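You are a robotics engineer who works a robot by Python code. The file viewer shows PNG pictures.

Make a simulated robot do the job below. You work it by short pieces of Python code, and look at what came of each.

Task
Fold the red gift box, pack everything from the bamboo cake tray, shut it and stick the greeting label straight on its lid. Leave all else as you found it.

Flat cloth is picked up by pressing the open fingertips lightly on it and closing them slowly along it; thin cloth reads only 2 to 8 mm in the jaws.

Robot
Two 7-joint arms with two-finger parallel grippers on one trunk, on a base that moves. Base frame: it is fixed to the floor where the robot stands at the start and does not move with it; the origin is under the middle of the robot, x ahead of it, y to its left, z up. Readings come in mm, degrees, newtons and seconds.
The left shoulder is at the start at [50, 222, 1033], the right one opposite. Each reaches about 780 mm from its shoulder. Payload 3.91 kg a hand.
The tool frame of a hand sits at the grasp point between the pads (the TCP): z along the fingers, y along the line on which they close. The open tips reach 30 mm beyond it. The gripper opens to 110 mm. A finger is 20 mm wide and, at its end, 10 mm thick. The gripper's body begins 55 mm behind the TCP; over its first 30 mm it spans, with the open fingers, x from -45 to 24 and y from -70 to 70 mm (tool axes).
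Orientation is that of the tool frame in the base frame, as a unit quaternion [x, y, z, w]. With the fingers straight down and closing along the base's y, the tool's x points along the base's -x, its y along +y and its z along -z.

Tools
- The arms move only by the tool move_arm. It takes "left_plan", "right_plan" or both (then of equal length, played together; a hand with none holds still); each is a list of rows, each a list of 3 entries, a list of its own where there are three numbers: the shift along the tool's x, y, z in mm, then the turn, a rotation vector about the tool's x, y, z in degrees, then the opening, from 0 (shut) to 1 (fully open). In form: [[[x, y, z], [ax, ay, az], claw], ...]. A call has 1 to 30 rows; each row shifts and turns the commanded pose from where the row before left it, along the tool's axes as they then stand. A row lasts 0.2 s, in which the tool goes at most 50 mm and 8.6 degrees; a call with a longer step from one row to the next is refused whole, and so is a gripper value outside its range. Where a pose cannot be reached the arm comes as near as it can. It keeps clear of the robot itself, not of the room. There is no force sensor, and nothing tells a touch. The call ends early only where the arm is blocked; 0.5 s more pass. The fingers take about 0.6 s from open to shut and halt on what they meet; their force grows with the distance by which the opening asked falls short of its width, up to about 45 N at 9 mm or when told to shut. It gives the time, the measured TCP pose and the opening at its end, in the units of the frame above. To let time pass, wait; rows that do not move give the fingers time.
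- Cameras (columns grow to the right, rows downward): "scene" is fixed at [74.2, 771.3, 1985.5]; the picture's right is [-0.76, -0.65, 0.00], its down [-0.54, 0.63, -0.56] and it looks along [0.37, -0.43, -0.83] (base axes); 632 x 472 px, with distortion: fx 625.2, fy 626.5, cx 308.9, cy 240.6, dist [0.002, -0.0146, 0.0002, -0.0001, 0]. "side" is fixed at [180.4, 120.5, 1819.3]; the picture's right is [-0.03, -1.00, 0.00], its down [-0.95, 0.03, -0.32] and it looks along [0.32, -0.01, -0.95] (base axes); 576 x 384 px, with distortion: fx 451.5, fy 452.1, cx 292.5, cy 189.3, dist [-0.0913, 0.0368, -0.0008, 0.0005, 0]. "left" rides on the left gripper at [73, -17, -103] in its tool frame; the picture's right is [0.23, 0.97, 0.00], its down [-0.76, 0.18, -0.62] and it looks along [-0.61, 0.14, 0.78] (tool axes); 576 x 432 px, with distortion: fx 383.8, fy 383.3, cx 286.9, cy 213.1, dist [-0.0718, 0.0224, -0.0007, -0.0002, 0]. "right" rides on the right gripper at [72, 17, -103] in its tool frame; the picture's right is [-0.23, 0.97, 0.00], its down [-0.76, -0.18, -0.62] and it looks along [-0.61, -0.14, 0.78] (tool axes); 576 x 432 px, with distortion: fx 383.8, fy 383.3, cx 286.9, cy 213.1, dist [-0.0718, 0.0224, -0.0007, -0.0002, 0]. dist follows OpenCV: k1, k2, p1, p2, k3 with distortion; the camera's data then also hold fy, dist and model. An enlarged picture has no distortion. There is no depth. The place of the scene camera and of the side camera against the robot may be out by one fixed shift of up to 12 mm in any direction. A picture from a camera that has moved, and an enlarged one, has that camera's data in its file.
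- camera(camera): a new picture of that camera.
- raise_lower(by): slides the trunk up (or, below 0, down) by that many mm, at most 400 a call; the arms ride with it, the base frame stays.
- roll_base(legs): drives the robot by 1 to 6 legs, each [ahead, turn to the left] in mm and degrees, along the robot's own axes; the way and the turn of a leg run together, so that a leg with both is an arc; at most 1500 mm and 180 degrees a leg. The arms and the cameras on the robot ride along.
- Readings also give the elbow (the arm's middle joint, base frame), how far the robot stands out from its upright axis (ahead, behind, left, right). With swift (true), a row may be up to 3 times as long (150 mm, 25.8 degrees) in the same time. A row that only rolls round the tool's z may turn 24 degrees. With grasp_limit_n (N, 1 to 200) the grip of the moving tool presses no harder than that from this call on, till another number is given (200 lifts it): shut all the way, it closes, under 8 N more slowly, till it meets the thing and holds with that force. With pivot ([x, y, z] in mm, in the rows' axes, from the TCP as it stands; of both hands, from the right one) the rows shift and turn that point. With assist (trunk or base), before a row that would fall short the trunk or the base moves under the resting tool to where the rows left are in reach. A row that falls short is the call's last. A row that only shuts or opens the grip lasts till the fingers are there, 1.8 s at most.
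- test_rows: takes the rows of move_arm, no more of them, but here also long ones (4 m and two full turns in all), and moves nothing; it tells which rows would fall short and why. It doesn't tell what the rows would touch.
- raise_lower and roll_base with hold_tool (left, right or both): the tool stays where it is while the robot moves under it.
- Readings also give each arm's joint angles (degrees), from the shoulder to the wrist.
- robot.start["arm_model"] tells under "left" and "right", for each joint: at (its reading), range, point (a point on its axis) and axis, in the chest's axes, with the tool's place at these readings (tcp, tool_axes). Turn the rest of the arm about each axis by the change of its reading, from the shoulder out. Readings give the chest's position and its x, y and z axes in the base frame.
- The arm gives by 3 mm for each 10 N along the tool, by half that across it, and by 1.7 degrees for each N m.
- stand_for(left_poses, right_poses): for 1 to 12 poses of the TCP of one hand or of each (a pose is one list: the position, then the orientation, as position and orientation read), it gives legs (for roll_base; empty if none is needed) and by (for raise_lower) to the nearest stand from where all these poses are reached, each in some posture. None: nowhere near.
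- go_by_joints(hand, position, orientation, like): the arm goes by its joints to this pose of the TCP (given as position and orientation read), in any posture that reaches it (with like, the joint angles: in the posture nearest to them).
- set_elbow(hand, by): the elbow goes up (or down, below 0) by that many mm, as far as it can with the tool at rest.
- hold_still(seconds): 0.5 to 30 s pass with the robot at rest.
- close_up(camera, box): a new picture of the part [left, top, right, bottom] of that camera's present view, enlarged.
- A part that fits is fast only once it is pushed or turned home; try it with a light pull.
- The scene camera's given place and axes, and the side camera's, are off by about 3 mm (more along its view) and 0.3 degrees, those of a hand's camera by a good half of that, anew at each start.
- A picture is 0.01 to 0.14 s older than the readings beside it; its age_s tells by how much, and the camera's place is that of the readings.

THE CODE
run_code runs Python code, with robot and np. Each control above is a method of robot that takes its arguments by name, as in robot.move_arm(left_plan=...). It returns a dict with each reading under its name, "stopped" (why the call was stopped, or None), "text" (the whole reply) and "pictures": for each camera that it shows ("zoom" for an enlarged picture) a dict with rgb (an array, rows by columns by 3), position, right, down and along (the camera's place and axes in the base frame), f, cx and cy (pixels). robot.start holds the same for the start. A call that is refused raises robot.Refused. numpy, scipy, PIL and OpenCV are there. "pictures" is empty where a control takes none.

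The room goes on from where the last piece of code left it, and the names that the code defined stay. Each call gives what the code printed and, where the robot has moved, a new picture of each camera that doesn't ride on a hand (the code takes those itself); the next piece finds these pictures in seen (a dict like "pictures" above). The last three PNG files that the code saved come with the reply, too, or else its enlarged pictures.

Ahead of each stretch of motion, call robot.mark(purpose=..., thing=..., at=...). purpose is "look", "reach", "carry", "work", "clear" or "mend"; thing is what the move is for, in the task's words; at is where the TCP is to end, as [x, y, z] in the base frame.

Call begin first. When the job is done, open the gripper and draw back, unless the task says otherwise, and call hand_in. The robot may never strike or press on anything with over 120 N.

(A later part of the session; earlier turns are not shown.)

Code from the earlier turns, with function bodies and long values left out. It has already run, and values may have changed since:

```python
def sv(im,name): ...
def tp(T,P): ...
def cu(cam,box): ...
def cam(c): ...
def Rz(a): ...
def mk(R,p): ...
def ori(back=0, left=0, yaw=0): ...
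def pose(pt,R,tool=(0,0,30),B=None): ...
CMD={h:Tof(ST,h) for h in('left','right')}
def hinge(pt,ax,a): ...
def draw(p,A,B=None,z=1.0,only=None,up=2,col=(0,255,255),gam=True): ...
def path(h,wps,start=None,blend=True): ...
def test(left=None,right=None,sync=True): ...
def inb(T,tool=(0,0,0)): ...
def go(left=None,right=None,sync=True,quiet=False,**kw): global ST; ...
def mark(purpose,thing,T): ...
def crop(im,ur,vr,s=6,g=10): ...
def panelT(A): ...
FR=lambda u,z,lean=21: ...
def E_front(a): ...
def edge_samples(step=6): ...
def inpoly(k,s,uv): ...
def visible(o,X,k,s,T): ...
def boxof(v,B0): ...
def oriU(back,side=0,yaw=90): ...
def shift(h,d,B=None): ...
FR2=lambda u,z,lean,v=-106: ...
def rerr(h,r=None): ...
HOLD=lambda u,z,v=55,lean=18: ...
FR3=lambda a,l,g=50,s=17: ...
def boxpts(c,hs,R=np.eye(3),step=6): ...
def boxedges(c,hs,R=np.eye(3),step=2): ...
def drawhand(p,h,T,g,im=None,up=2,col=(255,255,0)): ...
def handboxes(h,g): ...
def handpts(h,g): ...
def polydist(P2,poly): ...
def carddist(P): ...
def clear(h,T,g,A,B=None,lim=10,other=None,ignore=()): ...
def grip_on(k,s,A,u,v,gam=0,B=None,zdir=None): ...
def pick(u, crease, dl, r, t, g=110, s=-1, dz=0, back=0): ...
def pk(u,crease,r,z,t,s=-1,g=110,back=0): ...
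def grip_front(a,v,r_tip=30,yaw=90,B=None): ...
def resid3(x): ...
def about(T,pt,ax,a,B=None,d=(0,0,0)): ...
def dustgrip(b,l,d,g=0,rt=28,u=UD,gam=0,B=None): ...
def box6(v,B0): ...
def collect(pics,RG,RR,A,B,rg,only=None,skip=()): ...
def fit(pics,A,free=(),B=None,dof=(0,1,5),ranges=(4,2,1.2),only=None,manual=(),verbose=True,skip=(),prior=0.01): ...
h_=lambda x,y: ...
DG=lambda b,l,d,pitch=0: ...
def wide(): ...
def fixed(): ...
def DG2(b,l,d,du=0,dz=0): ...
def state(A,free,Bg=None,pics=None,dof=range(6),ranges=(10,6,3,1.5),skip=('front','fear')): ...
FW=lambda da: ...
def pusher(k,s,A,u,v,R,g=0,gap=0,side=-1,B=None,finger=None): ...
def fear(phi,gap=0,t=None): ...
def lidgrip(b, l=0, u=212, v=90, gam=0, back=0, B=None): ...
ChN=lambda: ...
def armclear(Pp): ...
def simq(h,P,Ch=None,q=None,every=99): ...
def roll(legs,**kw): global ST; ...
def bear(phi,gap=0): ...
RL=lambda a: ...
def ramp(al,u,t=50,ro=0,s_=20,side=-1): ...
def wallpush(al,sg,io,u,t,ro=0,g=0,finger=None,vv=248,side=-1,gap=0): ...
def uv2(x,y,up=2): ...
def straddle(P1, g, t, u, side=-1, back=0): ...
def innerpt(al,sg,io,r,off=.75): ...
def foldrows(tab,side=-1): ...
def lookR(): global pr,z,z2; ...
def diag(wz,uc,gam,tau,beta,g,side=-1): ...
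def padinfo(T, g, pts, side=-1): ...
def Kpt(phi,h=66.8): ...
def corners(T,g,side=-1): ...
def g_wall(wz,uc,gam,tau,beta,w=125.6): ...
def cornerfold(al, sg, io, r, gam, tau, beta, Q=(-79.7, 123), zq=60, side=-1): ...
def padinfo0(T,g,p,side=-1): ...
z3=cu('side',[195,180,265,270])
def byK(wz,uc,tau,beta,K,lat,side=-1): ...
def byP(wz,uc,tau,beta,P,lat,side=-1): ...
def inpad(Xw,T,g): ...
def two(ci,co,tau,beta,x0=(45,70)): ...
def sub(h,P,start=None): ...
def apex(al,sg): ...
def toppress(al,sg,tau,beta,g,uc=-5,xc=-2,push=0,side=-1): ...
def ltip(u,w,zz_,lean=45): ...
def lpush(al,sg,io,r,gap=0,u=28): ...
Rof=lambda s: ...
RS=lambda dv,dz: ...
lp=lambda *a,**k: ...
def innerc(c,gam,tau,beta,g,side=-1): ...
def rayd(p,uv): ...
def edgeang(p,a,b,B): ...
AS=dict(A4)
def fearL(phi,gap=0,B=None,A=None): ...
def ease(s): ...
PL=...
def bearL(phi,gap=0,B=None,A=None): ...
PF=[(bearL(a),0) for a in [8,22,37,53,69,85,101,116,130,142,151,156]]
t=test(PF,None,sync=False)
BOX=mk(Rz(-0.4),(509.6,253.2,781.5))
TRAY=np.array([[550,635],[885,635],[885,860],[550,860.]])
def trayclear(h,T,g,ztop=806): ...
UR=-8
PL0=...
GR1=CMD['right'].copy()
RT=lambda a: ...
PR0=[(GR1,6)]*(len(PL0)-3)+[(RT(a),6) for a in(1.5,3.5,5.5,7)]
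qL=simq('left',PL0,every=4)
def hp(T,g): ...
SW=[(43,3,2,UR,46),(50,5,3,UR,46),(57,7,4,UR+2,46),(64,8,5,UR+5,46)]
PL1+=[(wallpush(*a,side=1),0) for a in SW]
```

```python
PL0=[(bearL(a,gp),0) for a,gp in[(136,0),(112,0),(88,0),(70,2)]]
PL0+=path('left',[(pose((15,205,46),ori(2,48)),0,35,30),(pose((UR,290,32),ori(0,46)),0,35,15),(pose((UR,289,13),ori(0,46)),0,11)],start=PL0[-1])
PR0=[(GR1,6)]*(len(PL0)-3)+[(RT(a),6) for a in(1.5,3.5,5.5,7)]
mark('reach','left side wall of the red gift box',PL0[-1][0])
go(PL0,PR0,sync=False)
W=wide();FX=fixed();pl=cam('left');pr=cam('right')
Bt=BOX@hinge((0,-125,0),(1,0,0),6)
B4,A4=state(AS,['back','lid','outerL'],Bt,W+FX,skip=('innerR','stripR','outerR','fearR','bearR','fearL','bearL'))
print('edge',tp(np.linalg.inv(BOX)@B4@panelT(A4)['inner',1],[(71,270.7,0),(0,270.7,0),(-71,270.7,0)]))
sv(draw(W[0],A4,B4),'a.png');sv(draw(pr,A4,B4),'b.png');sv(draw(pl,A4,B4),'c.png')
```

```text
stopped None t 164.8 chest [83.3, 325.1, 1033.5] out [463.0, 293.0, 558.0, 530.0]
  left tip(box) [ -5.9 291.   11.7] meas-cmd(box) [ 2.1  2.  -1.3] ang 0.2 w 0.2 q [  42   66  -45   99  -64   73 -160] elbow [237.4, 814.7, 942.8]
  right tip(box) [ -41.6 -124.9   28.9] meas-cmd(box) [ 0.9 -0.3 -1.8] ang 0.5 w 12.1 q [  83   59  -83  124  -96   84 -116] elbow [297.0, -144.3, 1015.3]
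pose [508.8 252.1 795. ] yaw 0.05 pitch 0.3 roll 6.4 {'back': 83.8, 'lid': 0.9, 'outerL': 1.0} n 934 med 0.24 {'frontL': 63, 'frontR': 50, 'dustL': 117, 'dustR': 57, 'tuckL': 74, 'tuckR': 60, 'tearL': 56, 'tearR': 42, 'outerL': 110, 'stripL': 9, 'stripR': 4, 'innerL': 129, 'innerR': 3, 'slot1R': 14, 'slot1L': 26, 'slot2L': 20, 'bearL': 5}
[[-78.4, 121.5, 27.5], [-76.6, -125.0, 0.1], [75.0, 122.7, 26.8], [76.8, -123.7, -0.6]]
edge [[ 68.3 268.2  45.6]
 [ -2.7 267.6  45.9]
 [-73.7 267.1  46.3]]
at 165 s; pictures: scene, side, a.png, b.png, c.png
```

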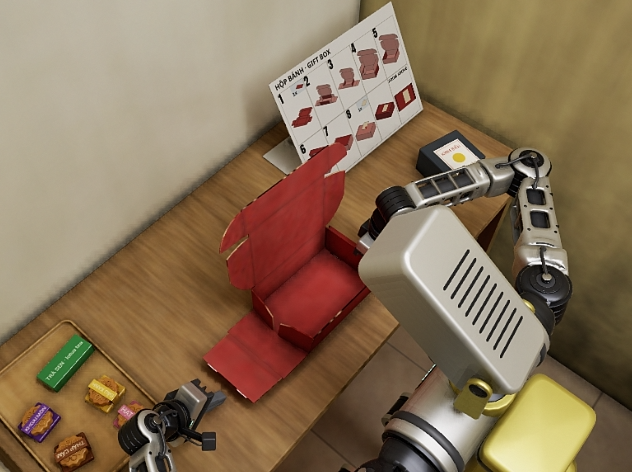

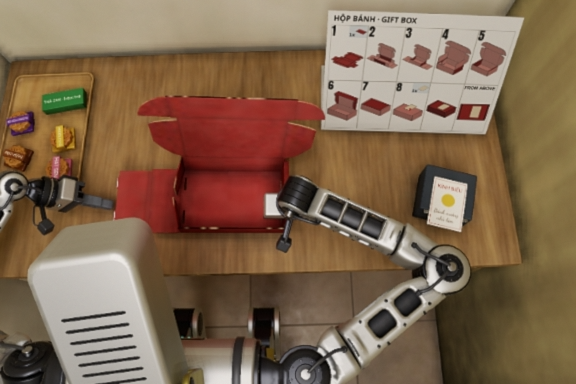

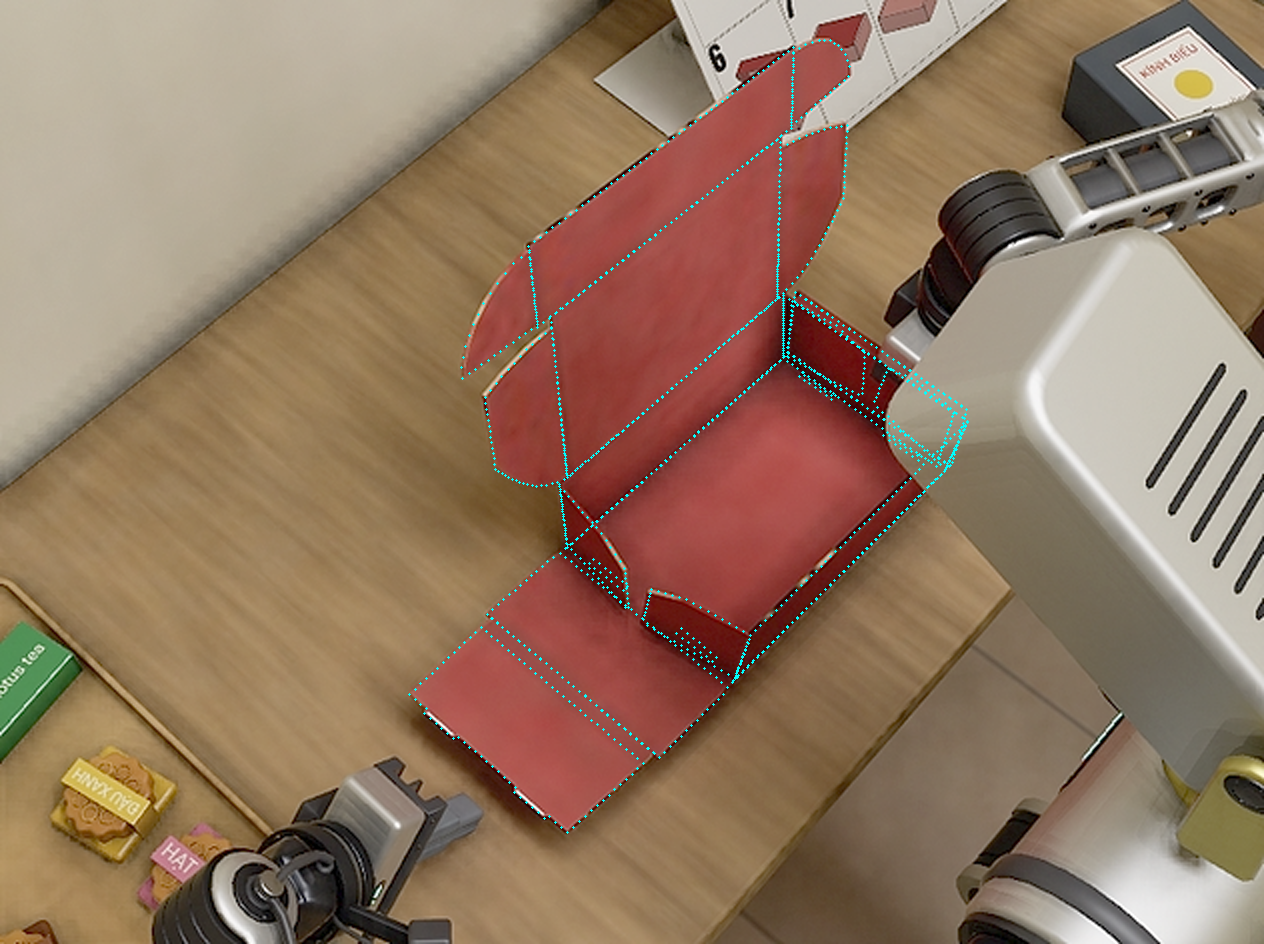

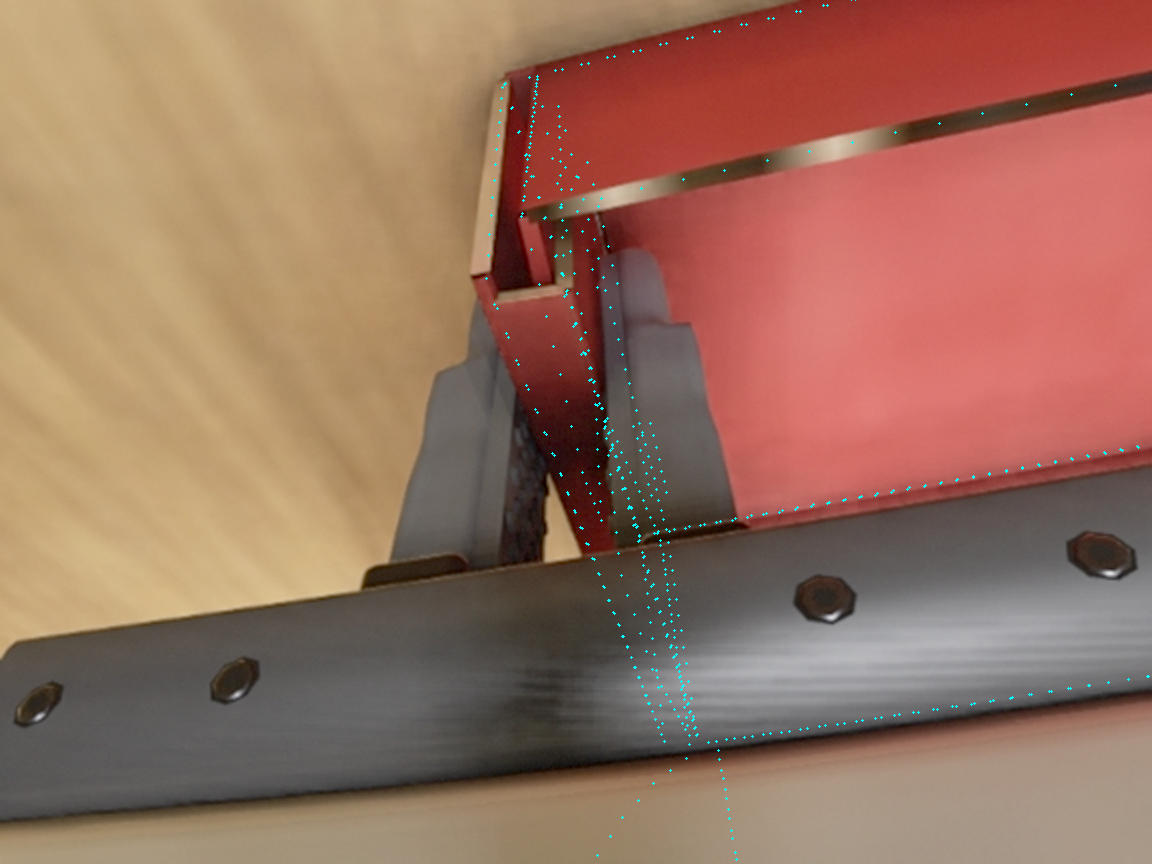

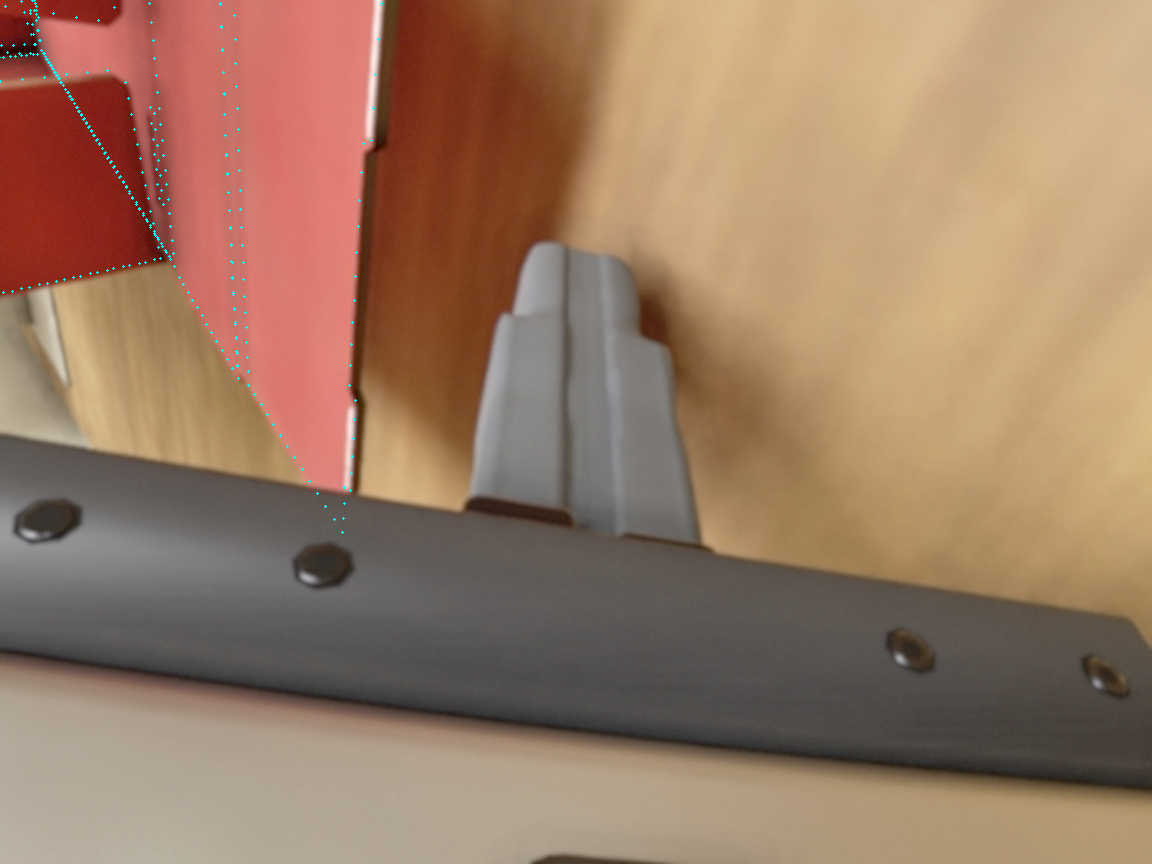

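```python
PL1=path('left',[(pose((UR,255,20),ori(0,46)),0,13)])+[(ramp(a,UR,46,side=1),0) for a in (19,25,31,37)]
SW=[(43,3,2,UR+1,46),(50,5,3,UR+2,46),(57,7,4,UR+4,46),(64,8,5,UR+6,46)]
PL1+=[(wallpush(*a,side=1,vv=253),0) for a in SW]
PR1=[(RT(7),6)]*2+[(RT(a),6) for a in (6,4.3,2.5,1,0)]
for T,g in PL1: print(inb(T,(0,0,30)).round(),end=' ')
t=test(PL1,PR1,sync=False);print(t)
if 'every row is in reach' in t:
    mark('work','left side wall of the red gift box',PL1[-1][0])
    go(PL1,PR1,sync=False)
    W=wide();FX=fixed();pl=cam('left');z2=cu('scene',[235,285,345,395]);z=cu('side',[120,150,240,250])
    B4,A4=state({**AS,'outerL':64,'stripL':8,'innerL':5,'fearL':82,'bearL':82},['back','lid','outerL','stripL','innerL'],BOX,W+FX+[z,z2],skip=('innerR','stripR','outerR','fear','bear'),ranges=(8,5,3,1.5))
    sv(draw(z2,A4,B4),'a.png');sv(draw(z,A4,B4),'b.png');sv(draw(pl,A4,B4),'c.png')
```

```text
[ -8. 278.  15.] [ -8. 266.  18.] [ -8. 255.  20.] [ -8. 256.  27.] [ -8. 250.  41.] [ -8. 243.  55.] [ -8. 234.  68.] [ -7. 222.  85.] [ -6. 209.  99.] [ -4. 193. 110.] [ -2. 177. 119.] 11 rows: every row is in reach
stopped None t 167.6 chest [83.4, 324.5, 1029.2] out [472.0, 293.0, 524.0, 511.0]
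  left tip(box) [ -0.8 178.8 117. ] meas-cmd(box) [ 1.3  1.8 -1.8] ang 0.3 w 0.2 q [  61   53  -48  108  -71   77 -131] elbow [312.1, 771.0, 948.3]
  right tip(box) [ -41.8 -121.7   29.5] meas-cmd(box) [ 0.7 -0.9 -0.5] ang 0.4 w 12.1 q [  87   54  -87  124  -97   89 -110] elbow [320.6, -131.2, 1021.5]
pose [510.9 252.1 785.9] yaw -0.68 pitch 0.3 roll 2.5 {'back': 84.5, 'lid': 0.5, 'outerL': 59.0, 'stripL': 2.3, 'innerL': 12.6} n 965 med 0.23 {'frontL': 102, 'frontR': 63, 'dustR': 57, 'dustL': 149, 'tuckL': 79, 'tuckR': 59, 'tearR': 52, 'tearL': 52, 'outerL': 76, 'stripR': 3, 'slot1R': 1, 'innerL': 99, 'slot1L': 37, 'slot2L': 29, 'stripL': 7, 'innerR': 1}
[[-74.7, 123.2, 10.2], [-76.0, -124.6, -0.6], [78.7, 122.5, 9.3], [77.4, -125.3, -1.4]]
at 168 s; pictures: scene, side, a.png, b.png, c.png
```

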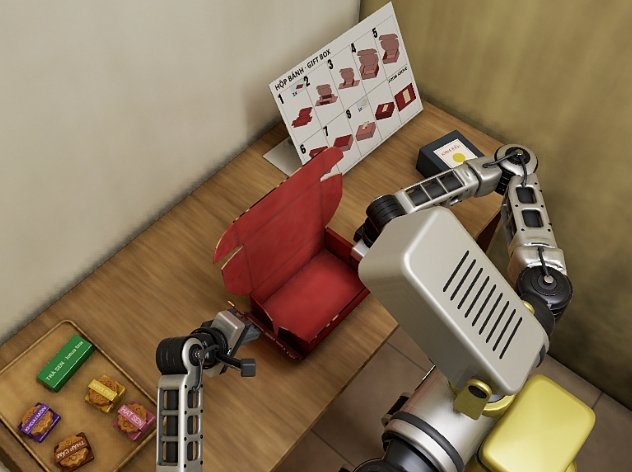

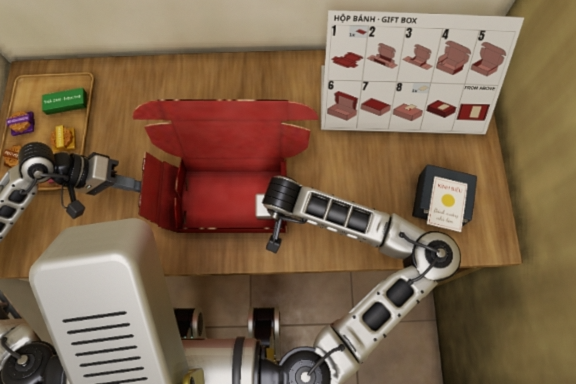

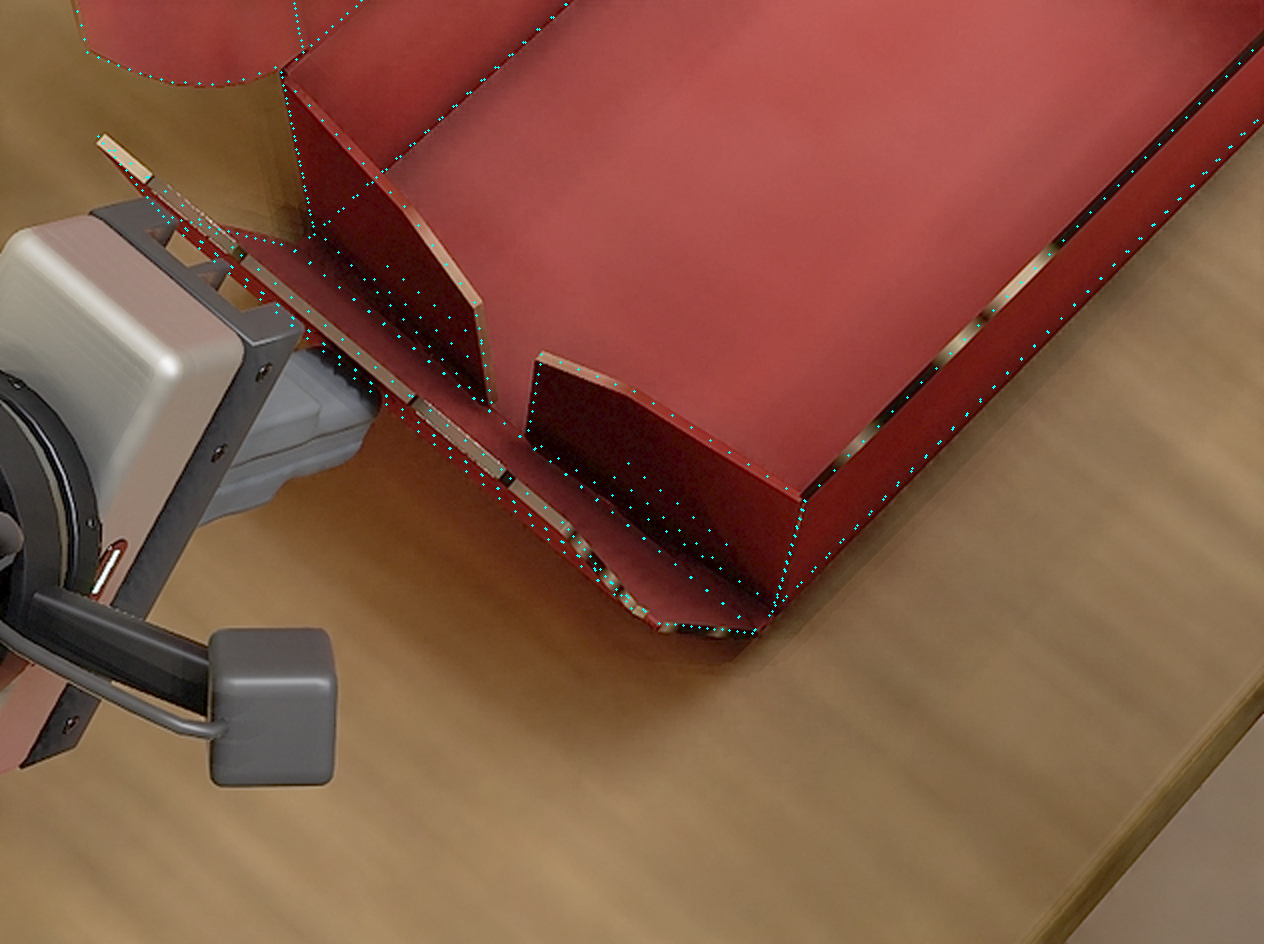

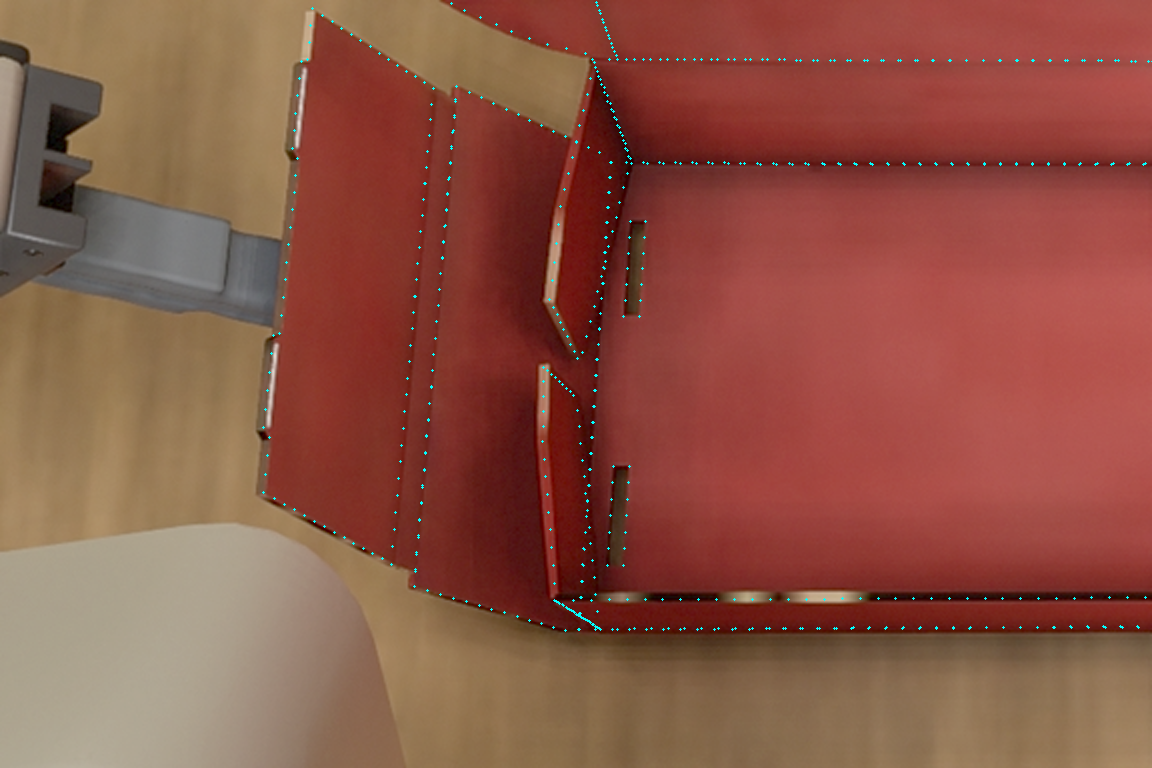

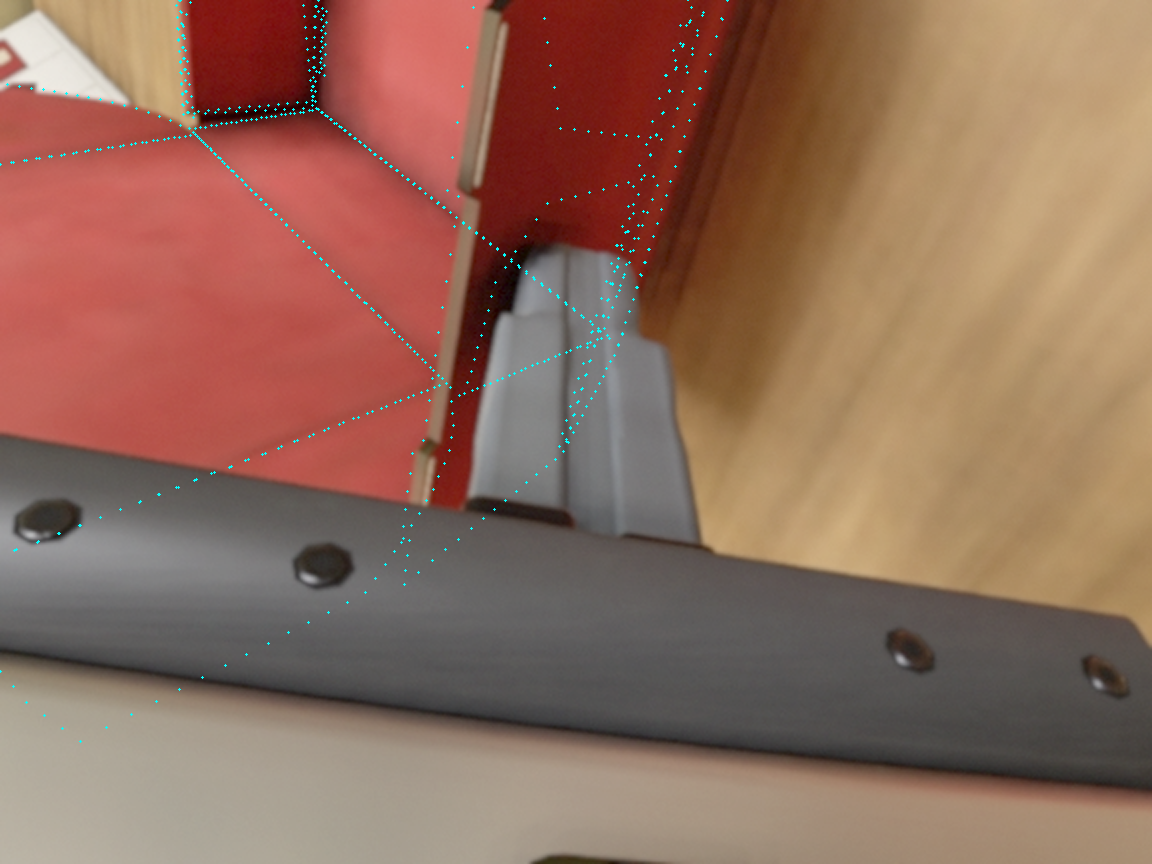

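```python
TABL=[(70,9,7,53,46,0,0),(77,11,8,53,46,1,0),(84,13,9,53,45,2,12),(90,16,11,54,45,3,31),(93,22,14,55,44,3,50),(93,29,17,54,42,3,66),(93,36,21,49,40,3,75),(93,42,26,50,37,3,78),(92.5,48,31,51,33,3,76)]
PA=foldrows(TABL,side=1)
for row_,(T,g) in zip(TABL,PA):
    A={**AS,'outerL':row_[0],'stripL':row_[1],'innerL':row_[2],'fearL':87,'bearL':87}
    print(clear('left',T,g,A,lim=9))
simq('left',PA,every=4);print(test(PA,None,sync=False))
TAB2L=[(92,53,37,52,29,3,None),(91.5,58,43,53,24,3,None),(91,62,50,54,19,3,None),(90.5,66,58,54,13,3,None),(90,69,67,54,8,3,None),(90,72,76,54,4,3,None),(90,74,86,53.5,1,3,None),(90,75,96,53,0,3,None),(90,77,103,52,0,3,None)]
PB=foldrows(TAB2L,side=1)
for row_,(T,g) in zip(TAB2L,PB):
    A={**AS,'outerL':row_[0],'stripL':row_[1],'innerL':row_[2],'fearL':87,'bearL':87}
    print(clear('left',T,g,A,lim=9,other=('right',CMD['right'],12)))
simq('left',PA+PB,every=4)
```

```text
psi  86 P1 [160.2 122.3] g 0.0 P2 [160.2 122.3]
psi  96 P1 [141.3 124.8] g 0.0 P2 [141.3 124.8]
psi 106 P1 [122.5 124.6] g 12.0 P2 [130.9 116.2]
psi 117 P1 [103.7 122. ] g 31.0 P2 [125.7 100.1]
psi 129 P1 [ 88.6 116.2] g 50.0 P2 [124.5  81.5]
psi 139 P1 [ 75.2 114.3] g 66.0 P2 [124.2  70.2]
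psi 150 P1 [ 72.4 102.8] g 75.0 P2 [129.8  54.6]
psi 161 P1 [66.6 93.9] g 78.0 P2 [128.9  47. ]
psi 171 P1 [63.3 84.6] g 76.0 P2 [127.   43.2]
{'tip+1>innerL': 6.3, 'tip-1>innerL': 0.0}
{'tip+1>innerL': 5.2, 'tip-1>innerL': 0.0}
{'tip-1>innerL': 0.0}
{'tip-1>innerL': 0.0}
{'tip+1>stripL': 7.6, 'tip+1>innerL': 7.8, 'tip-1>innerL': 0.0}
{'tip+1>bearL': 8.5, 'tip+1>outerL': 2.8, 'tip+1>stripL': 2.9, 'tip-1>innerL': 0.0}
{'tip+1>fearL': 8.4, 'tip+1>bearL': 7.8, 'tip+1>outerL': 7.6, 'tip-1>innerL': 0.0}
{'tip+1>fearL': 7.2, 'tip+1>bearL': 6.9, 'tip+1>outerL': 6.3, 'tip-1>innerL': 0.0}
{'tip+1>fearL': 5.3, 'tip+1>bearL': 5.0, 'tip+1>outerL': 3.8, 'tip-1>innerL': 0.0}
   left 0 [  63   50  -49  108  -73   76 -128] err 0 0 elbow [325. 763. 948.]
   left 4 [  64   42  -55  107  -81   74 -122] err 0 0 elbow [353. 730. 938.]
   left 8 [  68   37  -62  106  -89   79 -116] err 0 0 elbow [374. 706. 944.]
   arm clearance {}
9 rows: every row is in reach
psi 182 P1 [61.8 74.6] g 72.6 P2 [125.3  39.4]
psi 192 P1 [62.  64.3] g 69.2 P2 [125.3  36.2]
psi 203 P1 [64.3 54.1] g 64.5 P2 [125.3  33.1]
psi 214 P1 [69.7 44. ] g 57.1 P2 [125.3  31.2]
psi 226 P1 [77.  35.3] g 48.8 P2 [125.3  28.5]
psi 238 P1 [85.6 27.7] g 39.8 P2 [125.3  24.9]
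psi 250 P1 [95.8 22.8] g 29.5 P2 [125.3  22.2]
psi 261 P1 [105.7  20.4] g 19.6 P2 [125.3  20.4]
psi 270 P1 [113.9  20.3] g 11.4 P2 [125.3  20.3]
{'tip+1>fearL': 3.5, 'tip+1>bearL': 3.2, 'tip+1>outerL': 1.6, 'tip-1>innerL': 0.0}
{'tip+1>fearL': 3.3, 'tip+1>bearL': 3.2, 'tip+1>outerL': 1.2, 'tip-1>innerL': 0.0}
{'tip+1>fearL': 3.2, 'tip+1>bearL': 3.2, 'tip+1>outerL': 0.8, 'tip-1>innerL': 0.0}
{'tip+1>fearL': 3.2, 'tip+1>bearL': 3.2, 'tip+1>outerL': 0.5, 'fin+1>outerL': 7.1, 'tip-1>innerL': 0.0}
{'tip+1>fearL': 3.2, 'fin+1>fearL': 7.8, 'tip+1>bearL': 3.2, 'fin+1>bearL': 7.2, 'tip+1>outerL': 0.2, 'fin+1>outerL': 4.1, 'fin+1>stripL': 6.8, 'tip-1>innerL': 0.0}
{'tip+1>fearL': 3.2, 'fin+1>fearL': 6.0, 'tip+1>bearL': 3.2, 'fin+1>bearL': 5.3, 'tip+1>outerL': 0.3, 'fin+1>outerL': 2.2, 'fin+1>stripL': 4.4, 'tip-1>innerL': 0.0}
{'tip+1>fearL': 3.2, 'fin+1>fearL': 4.6, 'tip+1>bearL': 3.2, 'fin+1>bearL': 3.8, 'tip+1>outerL': 0.2, 'fin+1>outerL': 0.7, 'fin+1>stripL': 1.6, 'tip-1>innerL': 0.0}
{'tip+1>fearL': 3.2, 'fin+1>fearL': 4.0, 'tip+1>bearL': 3.2, 'fin+1>bearL': 3.3, 'tip+1>outerL': 0.2, 'fin+1>outerL': 0.2, 'fin+1>stripL': 1.3, 'tip-1>innerL': 0.0, 'fin-1>innerL': 4.4}
{'tip+1>fearL': 3.2, 'fin+1>fearL': 4.0, 'tip-1>fearL': 6.7, 'fin-1>fearL': 7.2, 'tip+1>bearL': 3.2, 'fin+1>bearL': 3.3, 'tip-1>bearL': 6.4, 'fin-1>bearL': 6.5, 'tip+1>outerL': 0.2, 'fin+1>outerL': 0.2, 'fin+1>stripL': 1.3, 'fin-1>stripL': 1.3, 'tip-1>innerL': 0.0, 'fin-1>innerL': 0.0}
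   left 0 [  63   50  -49  108  -73   76 -128] err 0 0 elbow [325. 763. 948.]
   left 4 [  64   42  -55  107  -81   74 -122] err 0 0 elbow [353. 730. 938.]
   left 8 [  68   37  -62  106  -89   79 -116] err 0 0 elbow [374. 706. 944.]
   left 12 [  76   27  -72  101  -96   91 -108] err 0 0 elbow [406. 660. 969.]
   left 16 [  79   22  -78   97  -99   99 -106] err 0 0 elbow [416. 637. 980.]
   left 17 [  79   23  -78   98  -99   99 -107] err 0 0 elbow [415. 641. 980.]
   arm clearance {}
at 168 s; pictures: scene, side
```

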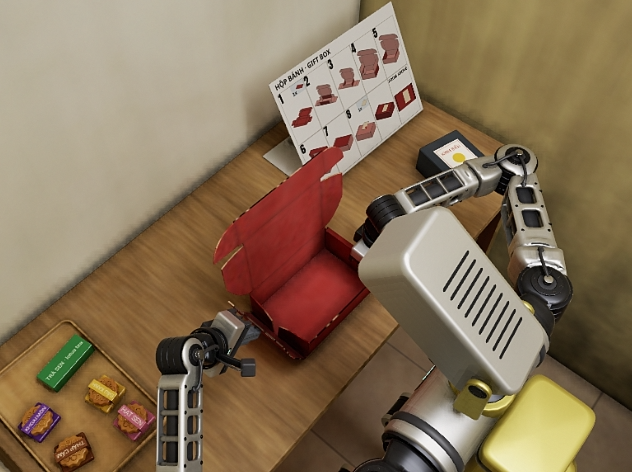

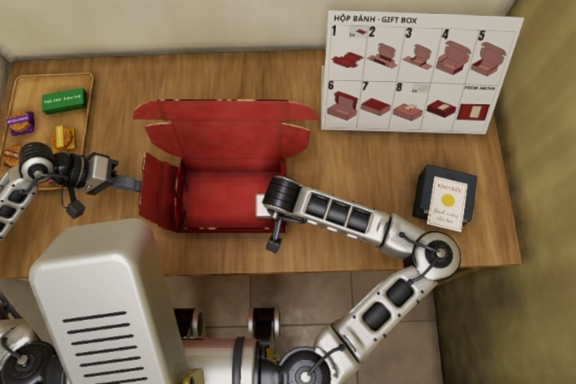

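```python
BOX=mk(Rz(-0.55),(510.2,252.8,781.5))
TABL=[(70,9,7,53,46,0,0),(77,11,8,53,46,1,0),(84,13,9,53,45,2,15),(90,16,11,54,45,3,36),(93,22,14,55,44,3,56),(93,29,17,55,40,3,66),(93,36,21,49,36,3,70),(93,42,26,50,31,3,70)]
PA=foldrows(TABL,side=1)
mark('work','left side wall of the red gift box',PA[-1][0])
go(PA,None,sync=False)
def lookL(A0,free=('back','lid','front','outerL','stripL','innerL'),rg=(6,4,2.5,1.5)):
    global W,FX,pl,pr,z,z2,z3,B4,A4
    W=wide();FX=fixed();pl=cam('left');pr=cam('right');z2=cu('scene',[245,295,335,385]);z=cu('side',[130,160,230,245])
    B4,A4=state(A0,list(free),BOX,W+FX+[z,z2],skip=('innerR','stripR','outerR','fear','bear'),ranges=rg)
    sv(draw(z2,A4,B4),'a.png');sv(draw(z,A4,B4),'b.png');sv(draw(pl,A4,B4),'c.png')
lookL({**AS,'outerL':92,'stripL':42,'innerL':26,'fearL':88,'bearL':88},free=('back','lid','outerL','innerL'))
```

```text
psi  86 P1 [160.2 122.3] g 0.0 P2 [160.2 122.3]
psi  96 P1 [141.3 124.8] g 0.0 P2 [141.3 124.8]
psi 106 P1 [122.5 124.6] g 15.0 P2 [133.1 114. ]
psi 117 P1 [103.7 122. ] g 36.0 P2 [129.2  96.6]
psi 129 P1 [ 88.6 116.2] g 56.0 P2 [128.9  77.3]
psi 139 P1 [ 80.9 109.5] g 66.0 P2 [131.5  67.1]
psi 150 P1 [ 72.4 102.8] g 70.0 P2 [129.   61.7]
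psi 161 P1 [66.6 93.9] g 70.0 P2 [126.6  57.9]
stopped None t 169.6 chest [84.6, 325.0, 1033.0] out [475.0, 293.0, 450.0, 511.0]
  left tip(box) [ 4.  96.6 78.3] meas-cmd(box) [0.9 0.  2.4] ang 0.6 w 70.1 q [  70   36  -62  105  -89   81 -115] elbow [379.9, 702.1, 958.3]
  right tip(box) [ -42.4 -121.4   29.5] meas-cmd(box) [ 0.3 -0.9 -0.5] ang 0.0 w 12.1 q [  87   54  -87  124  -98   89 -110] elbow [318.2, -127.7, 1021.7]
pose [510.5 252.1 779.8] yaw -0.42 pitch 0.2 roll 0.2 {'back': 84.2, 'lid': 0.7, 'outerL': 92.3, 'innerL': 24.4} n 832 med 0.30 {'frontL': 100, 'frontR': 58, 'dustR': 66, 'dustL': 78, 'tuckL': 80, 'tuckR': 62, 'tearL': 48, 'tearR': 48, 'outerL': 30, 'stripL': 1, 'stripR': 5, 'innerL': 136}
[[-76.7, 123.1, -1.0], [-76.1, -124.9, -1.7], [76.7, 123.4, -1.6], [77.3, -124.6, -2.3]]
at 170 s; pictures: scene, side, a.png, b.png, c.png
```

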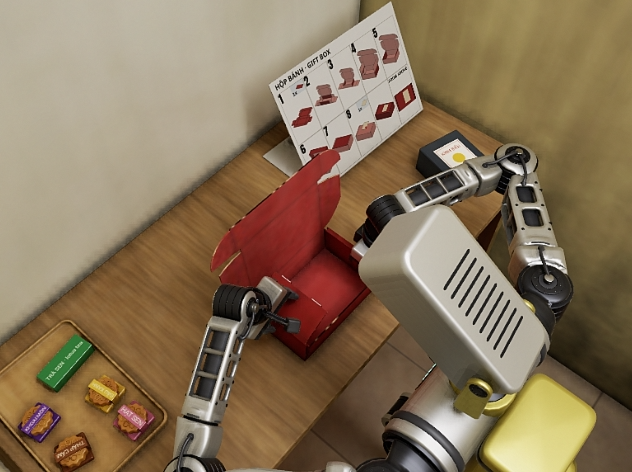

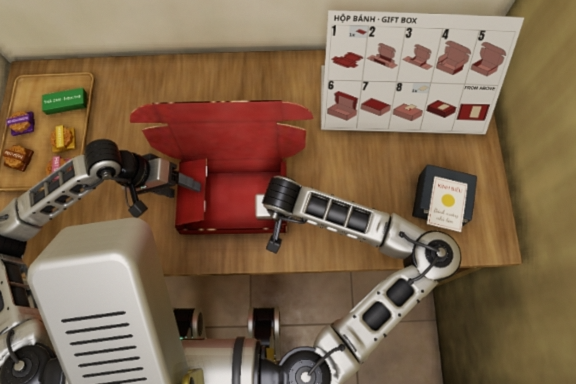

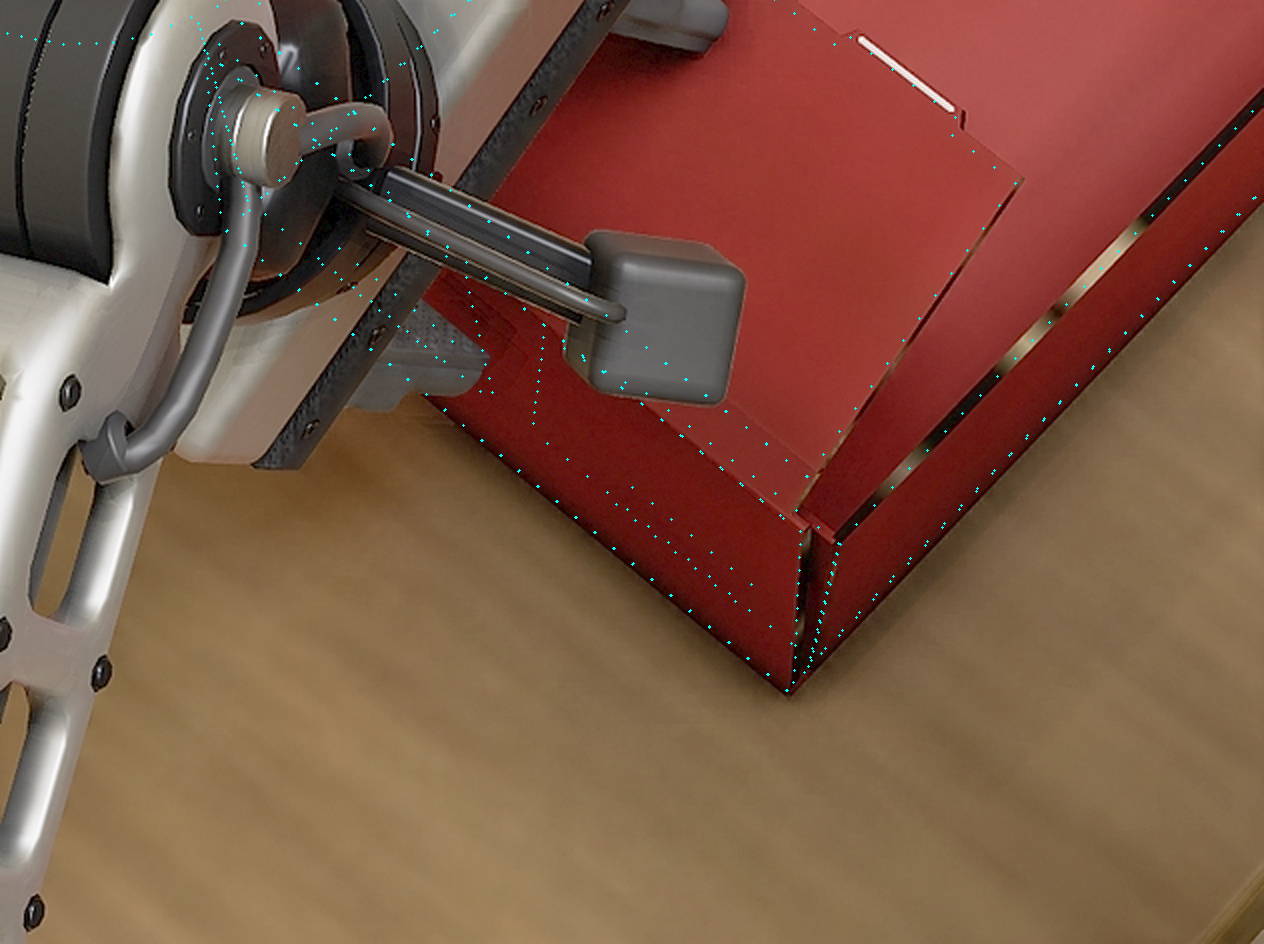

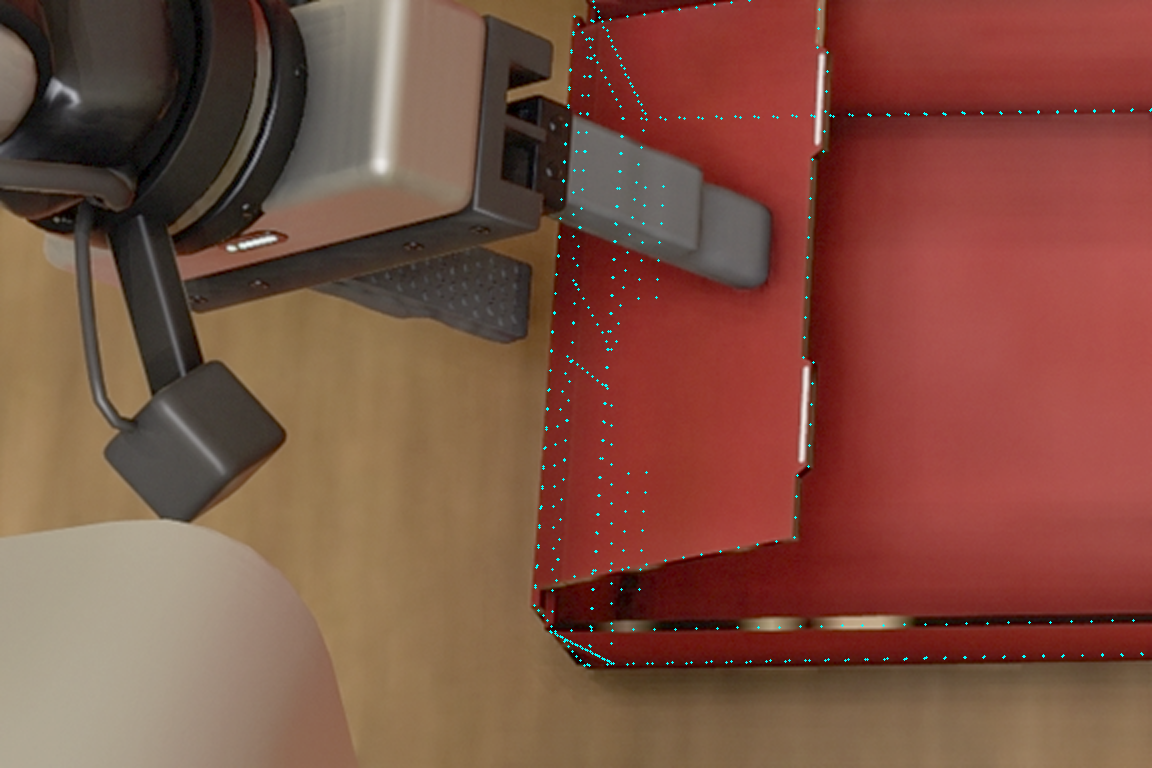

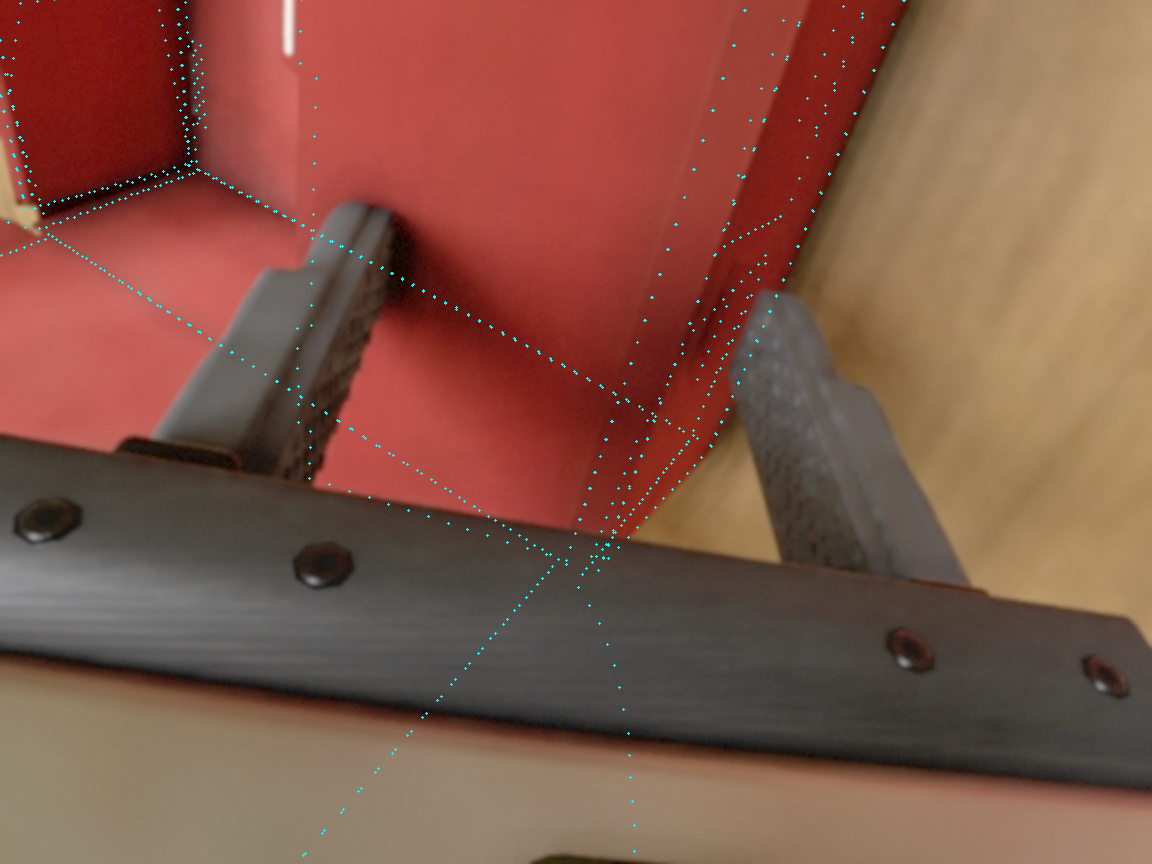

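```python
BOX=mk(Rz(-0.45),(510.3,252.5,781.5))
TAB2L=[(92.5,48,31,50.5,26,3,None),(92,53,37,51,20,3,None),(91.5,58,43,52,14,3,None),(91,62,50,53,9,3,None),(90.5,66,58,53.5,4,3,None)]
PB=foldrows(TAB2L,side=1)
mark('work','left inner wall of the red gift box',PB[-1][0])
go(PB,None,sync=False);print(rerr('left'))
lookL({**AS,'back':84.2,'lid':.7,'outerL':90.5,'stripL':66,'innerL':58,'fearL':87,'bearL':87},free=('back','lid','outerL','innerL','stripL'))
```

```text
psi 171 P1 [63.8 84.5] g 68.4 P2 [125.3  54.5]
psi 182 P1 [62.8 74.7] g 66.5 P2 [125.3  51.9]
psi 192 P1 [63.  64.5] g 64.2 P2 [125.3  49. ]
psi 203 P1 [65.2 54.5] g 60.9 P2 [125.3  45. ]
psi 214 P1 [70.1 44.3] g 55.3 P2 [125.3  40.5]
stopped None t 171.1 chest [84.5, 324.9, 1033.0] out [475.0, 293.0, 373.0, 511.0]
  left tip(box) [ 4.  98.1 45.4] meas-cmd(box) [0.8 0.3 3. ] ang 0.4 w 55.3 q [  80   21  -76   97  -97   98 -106] elbow [414.0, 632.9, 993.1]
  right tip(box) [ -42.7 -121.    29.5] meas-cmd(box) [ 0.3 -0.8 -0.5] ang 0.0 w 12.1 q [  87   54  -87  124  -98   89 -111] elbow [318.2, -127.7, 1021.7]
[ 0.1 -0.4 -0.1]
pose [510.1 251.9 781.3] yaw -0.54 pitch 0.4 roll -0.0 {'back': 84.7, 'lid': 0.9, 'outerL': 91.8, 'innerL': 11.1, 'stripL': 106.4} n 804 med 0.26 {'frontL': 107, 'frontR': 58, 'dustR': 54, 'dustL': 86, 'tuckL': 79, 'tuckR': 62, 'tearL': 52, 'tearR': 54, 'outerL': 31, 'stripL': 4, 'stripR': 4, 'innerL': 117, 'slot1R': 5}
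[[-76.7, 123.5, 0.3], [-77.1, -124.5, 0.5], [76.7, 123.3, -0.9], [76.3, -124.7, -0.7]]
at 171 s; pictures: scene, side, a.png, b.png, c.png
```

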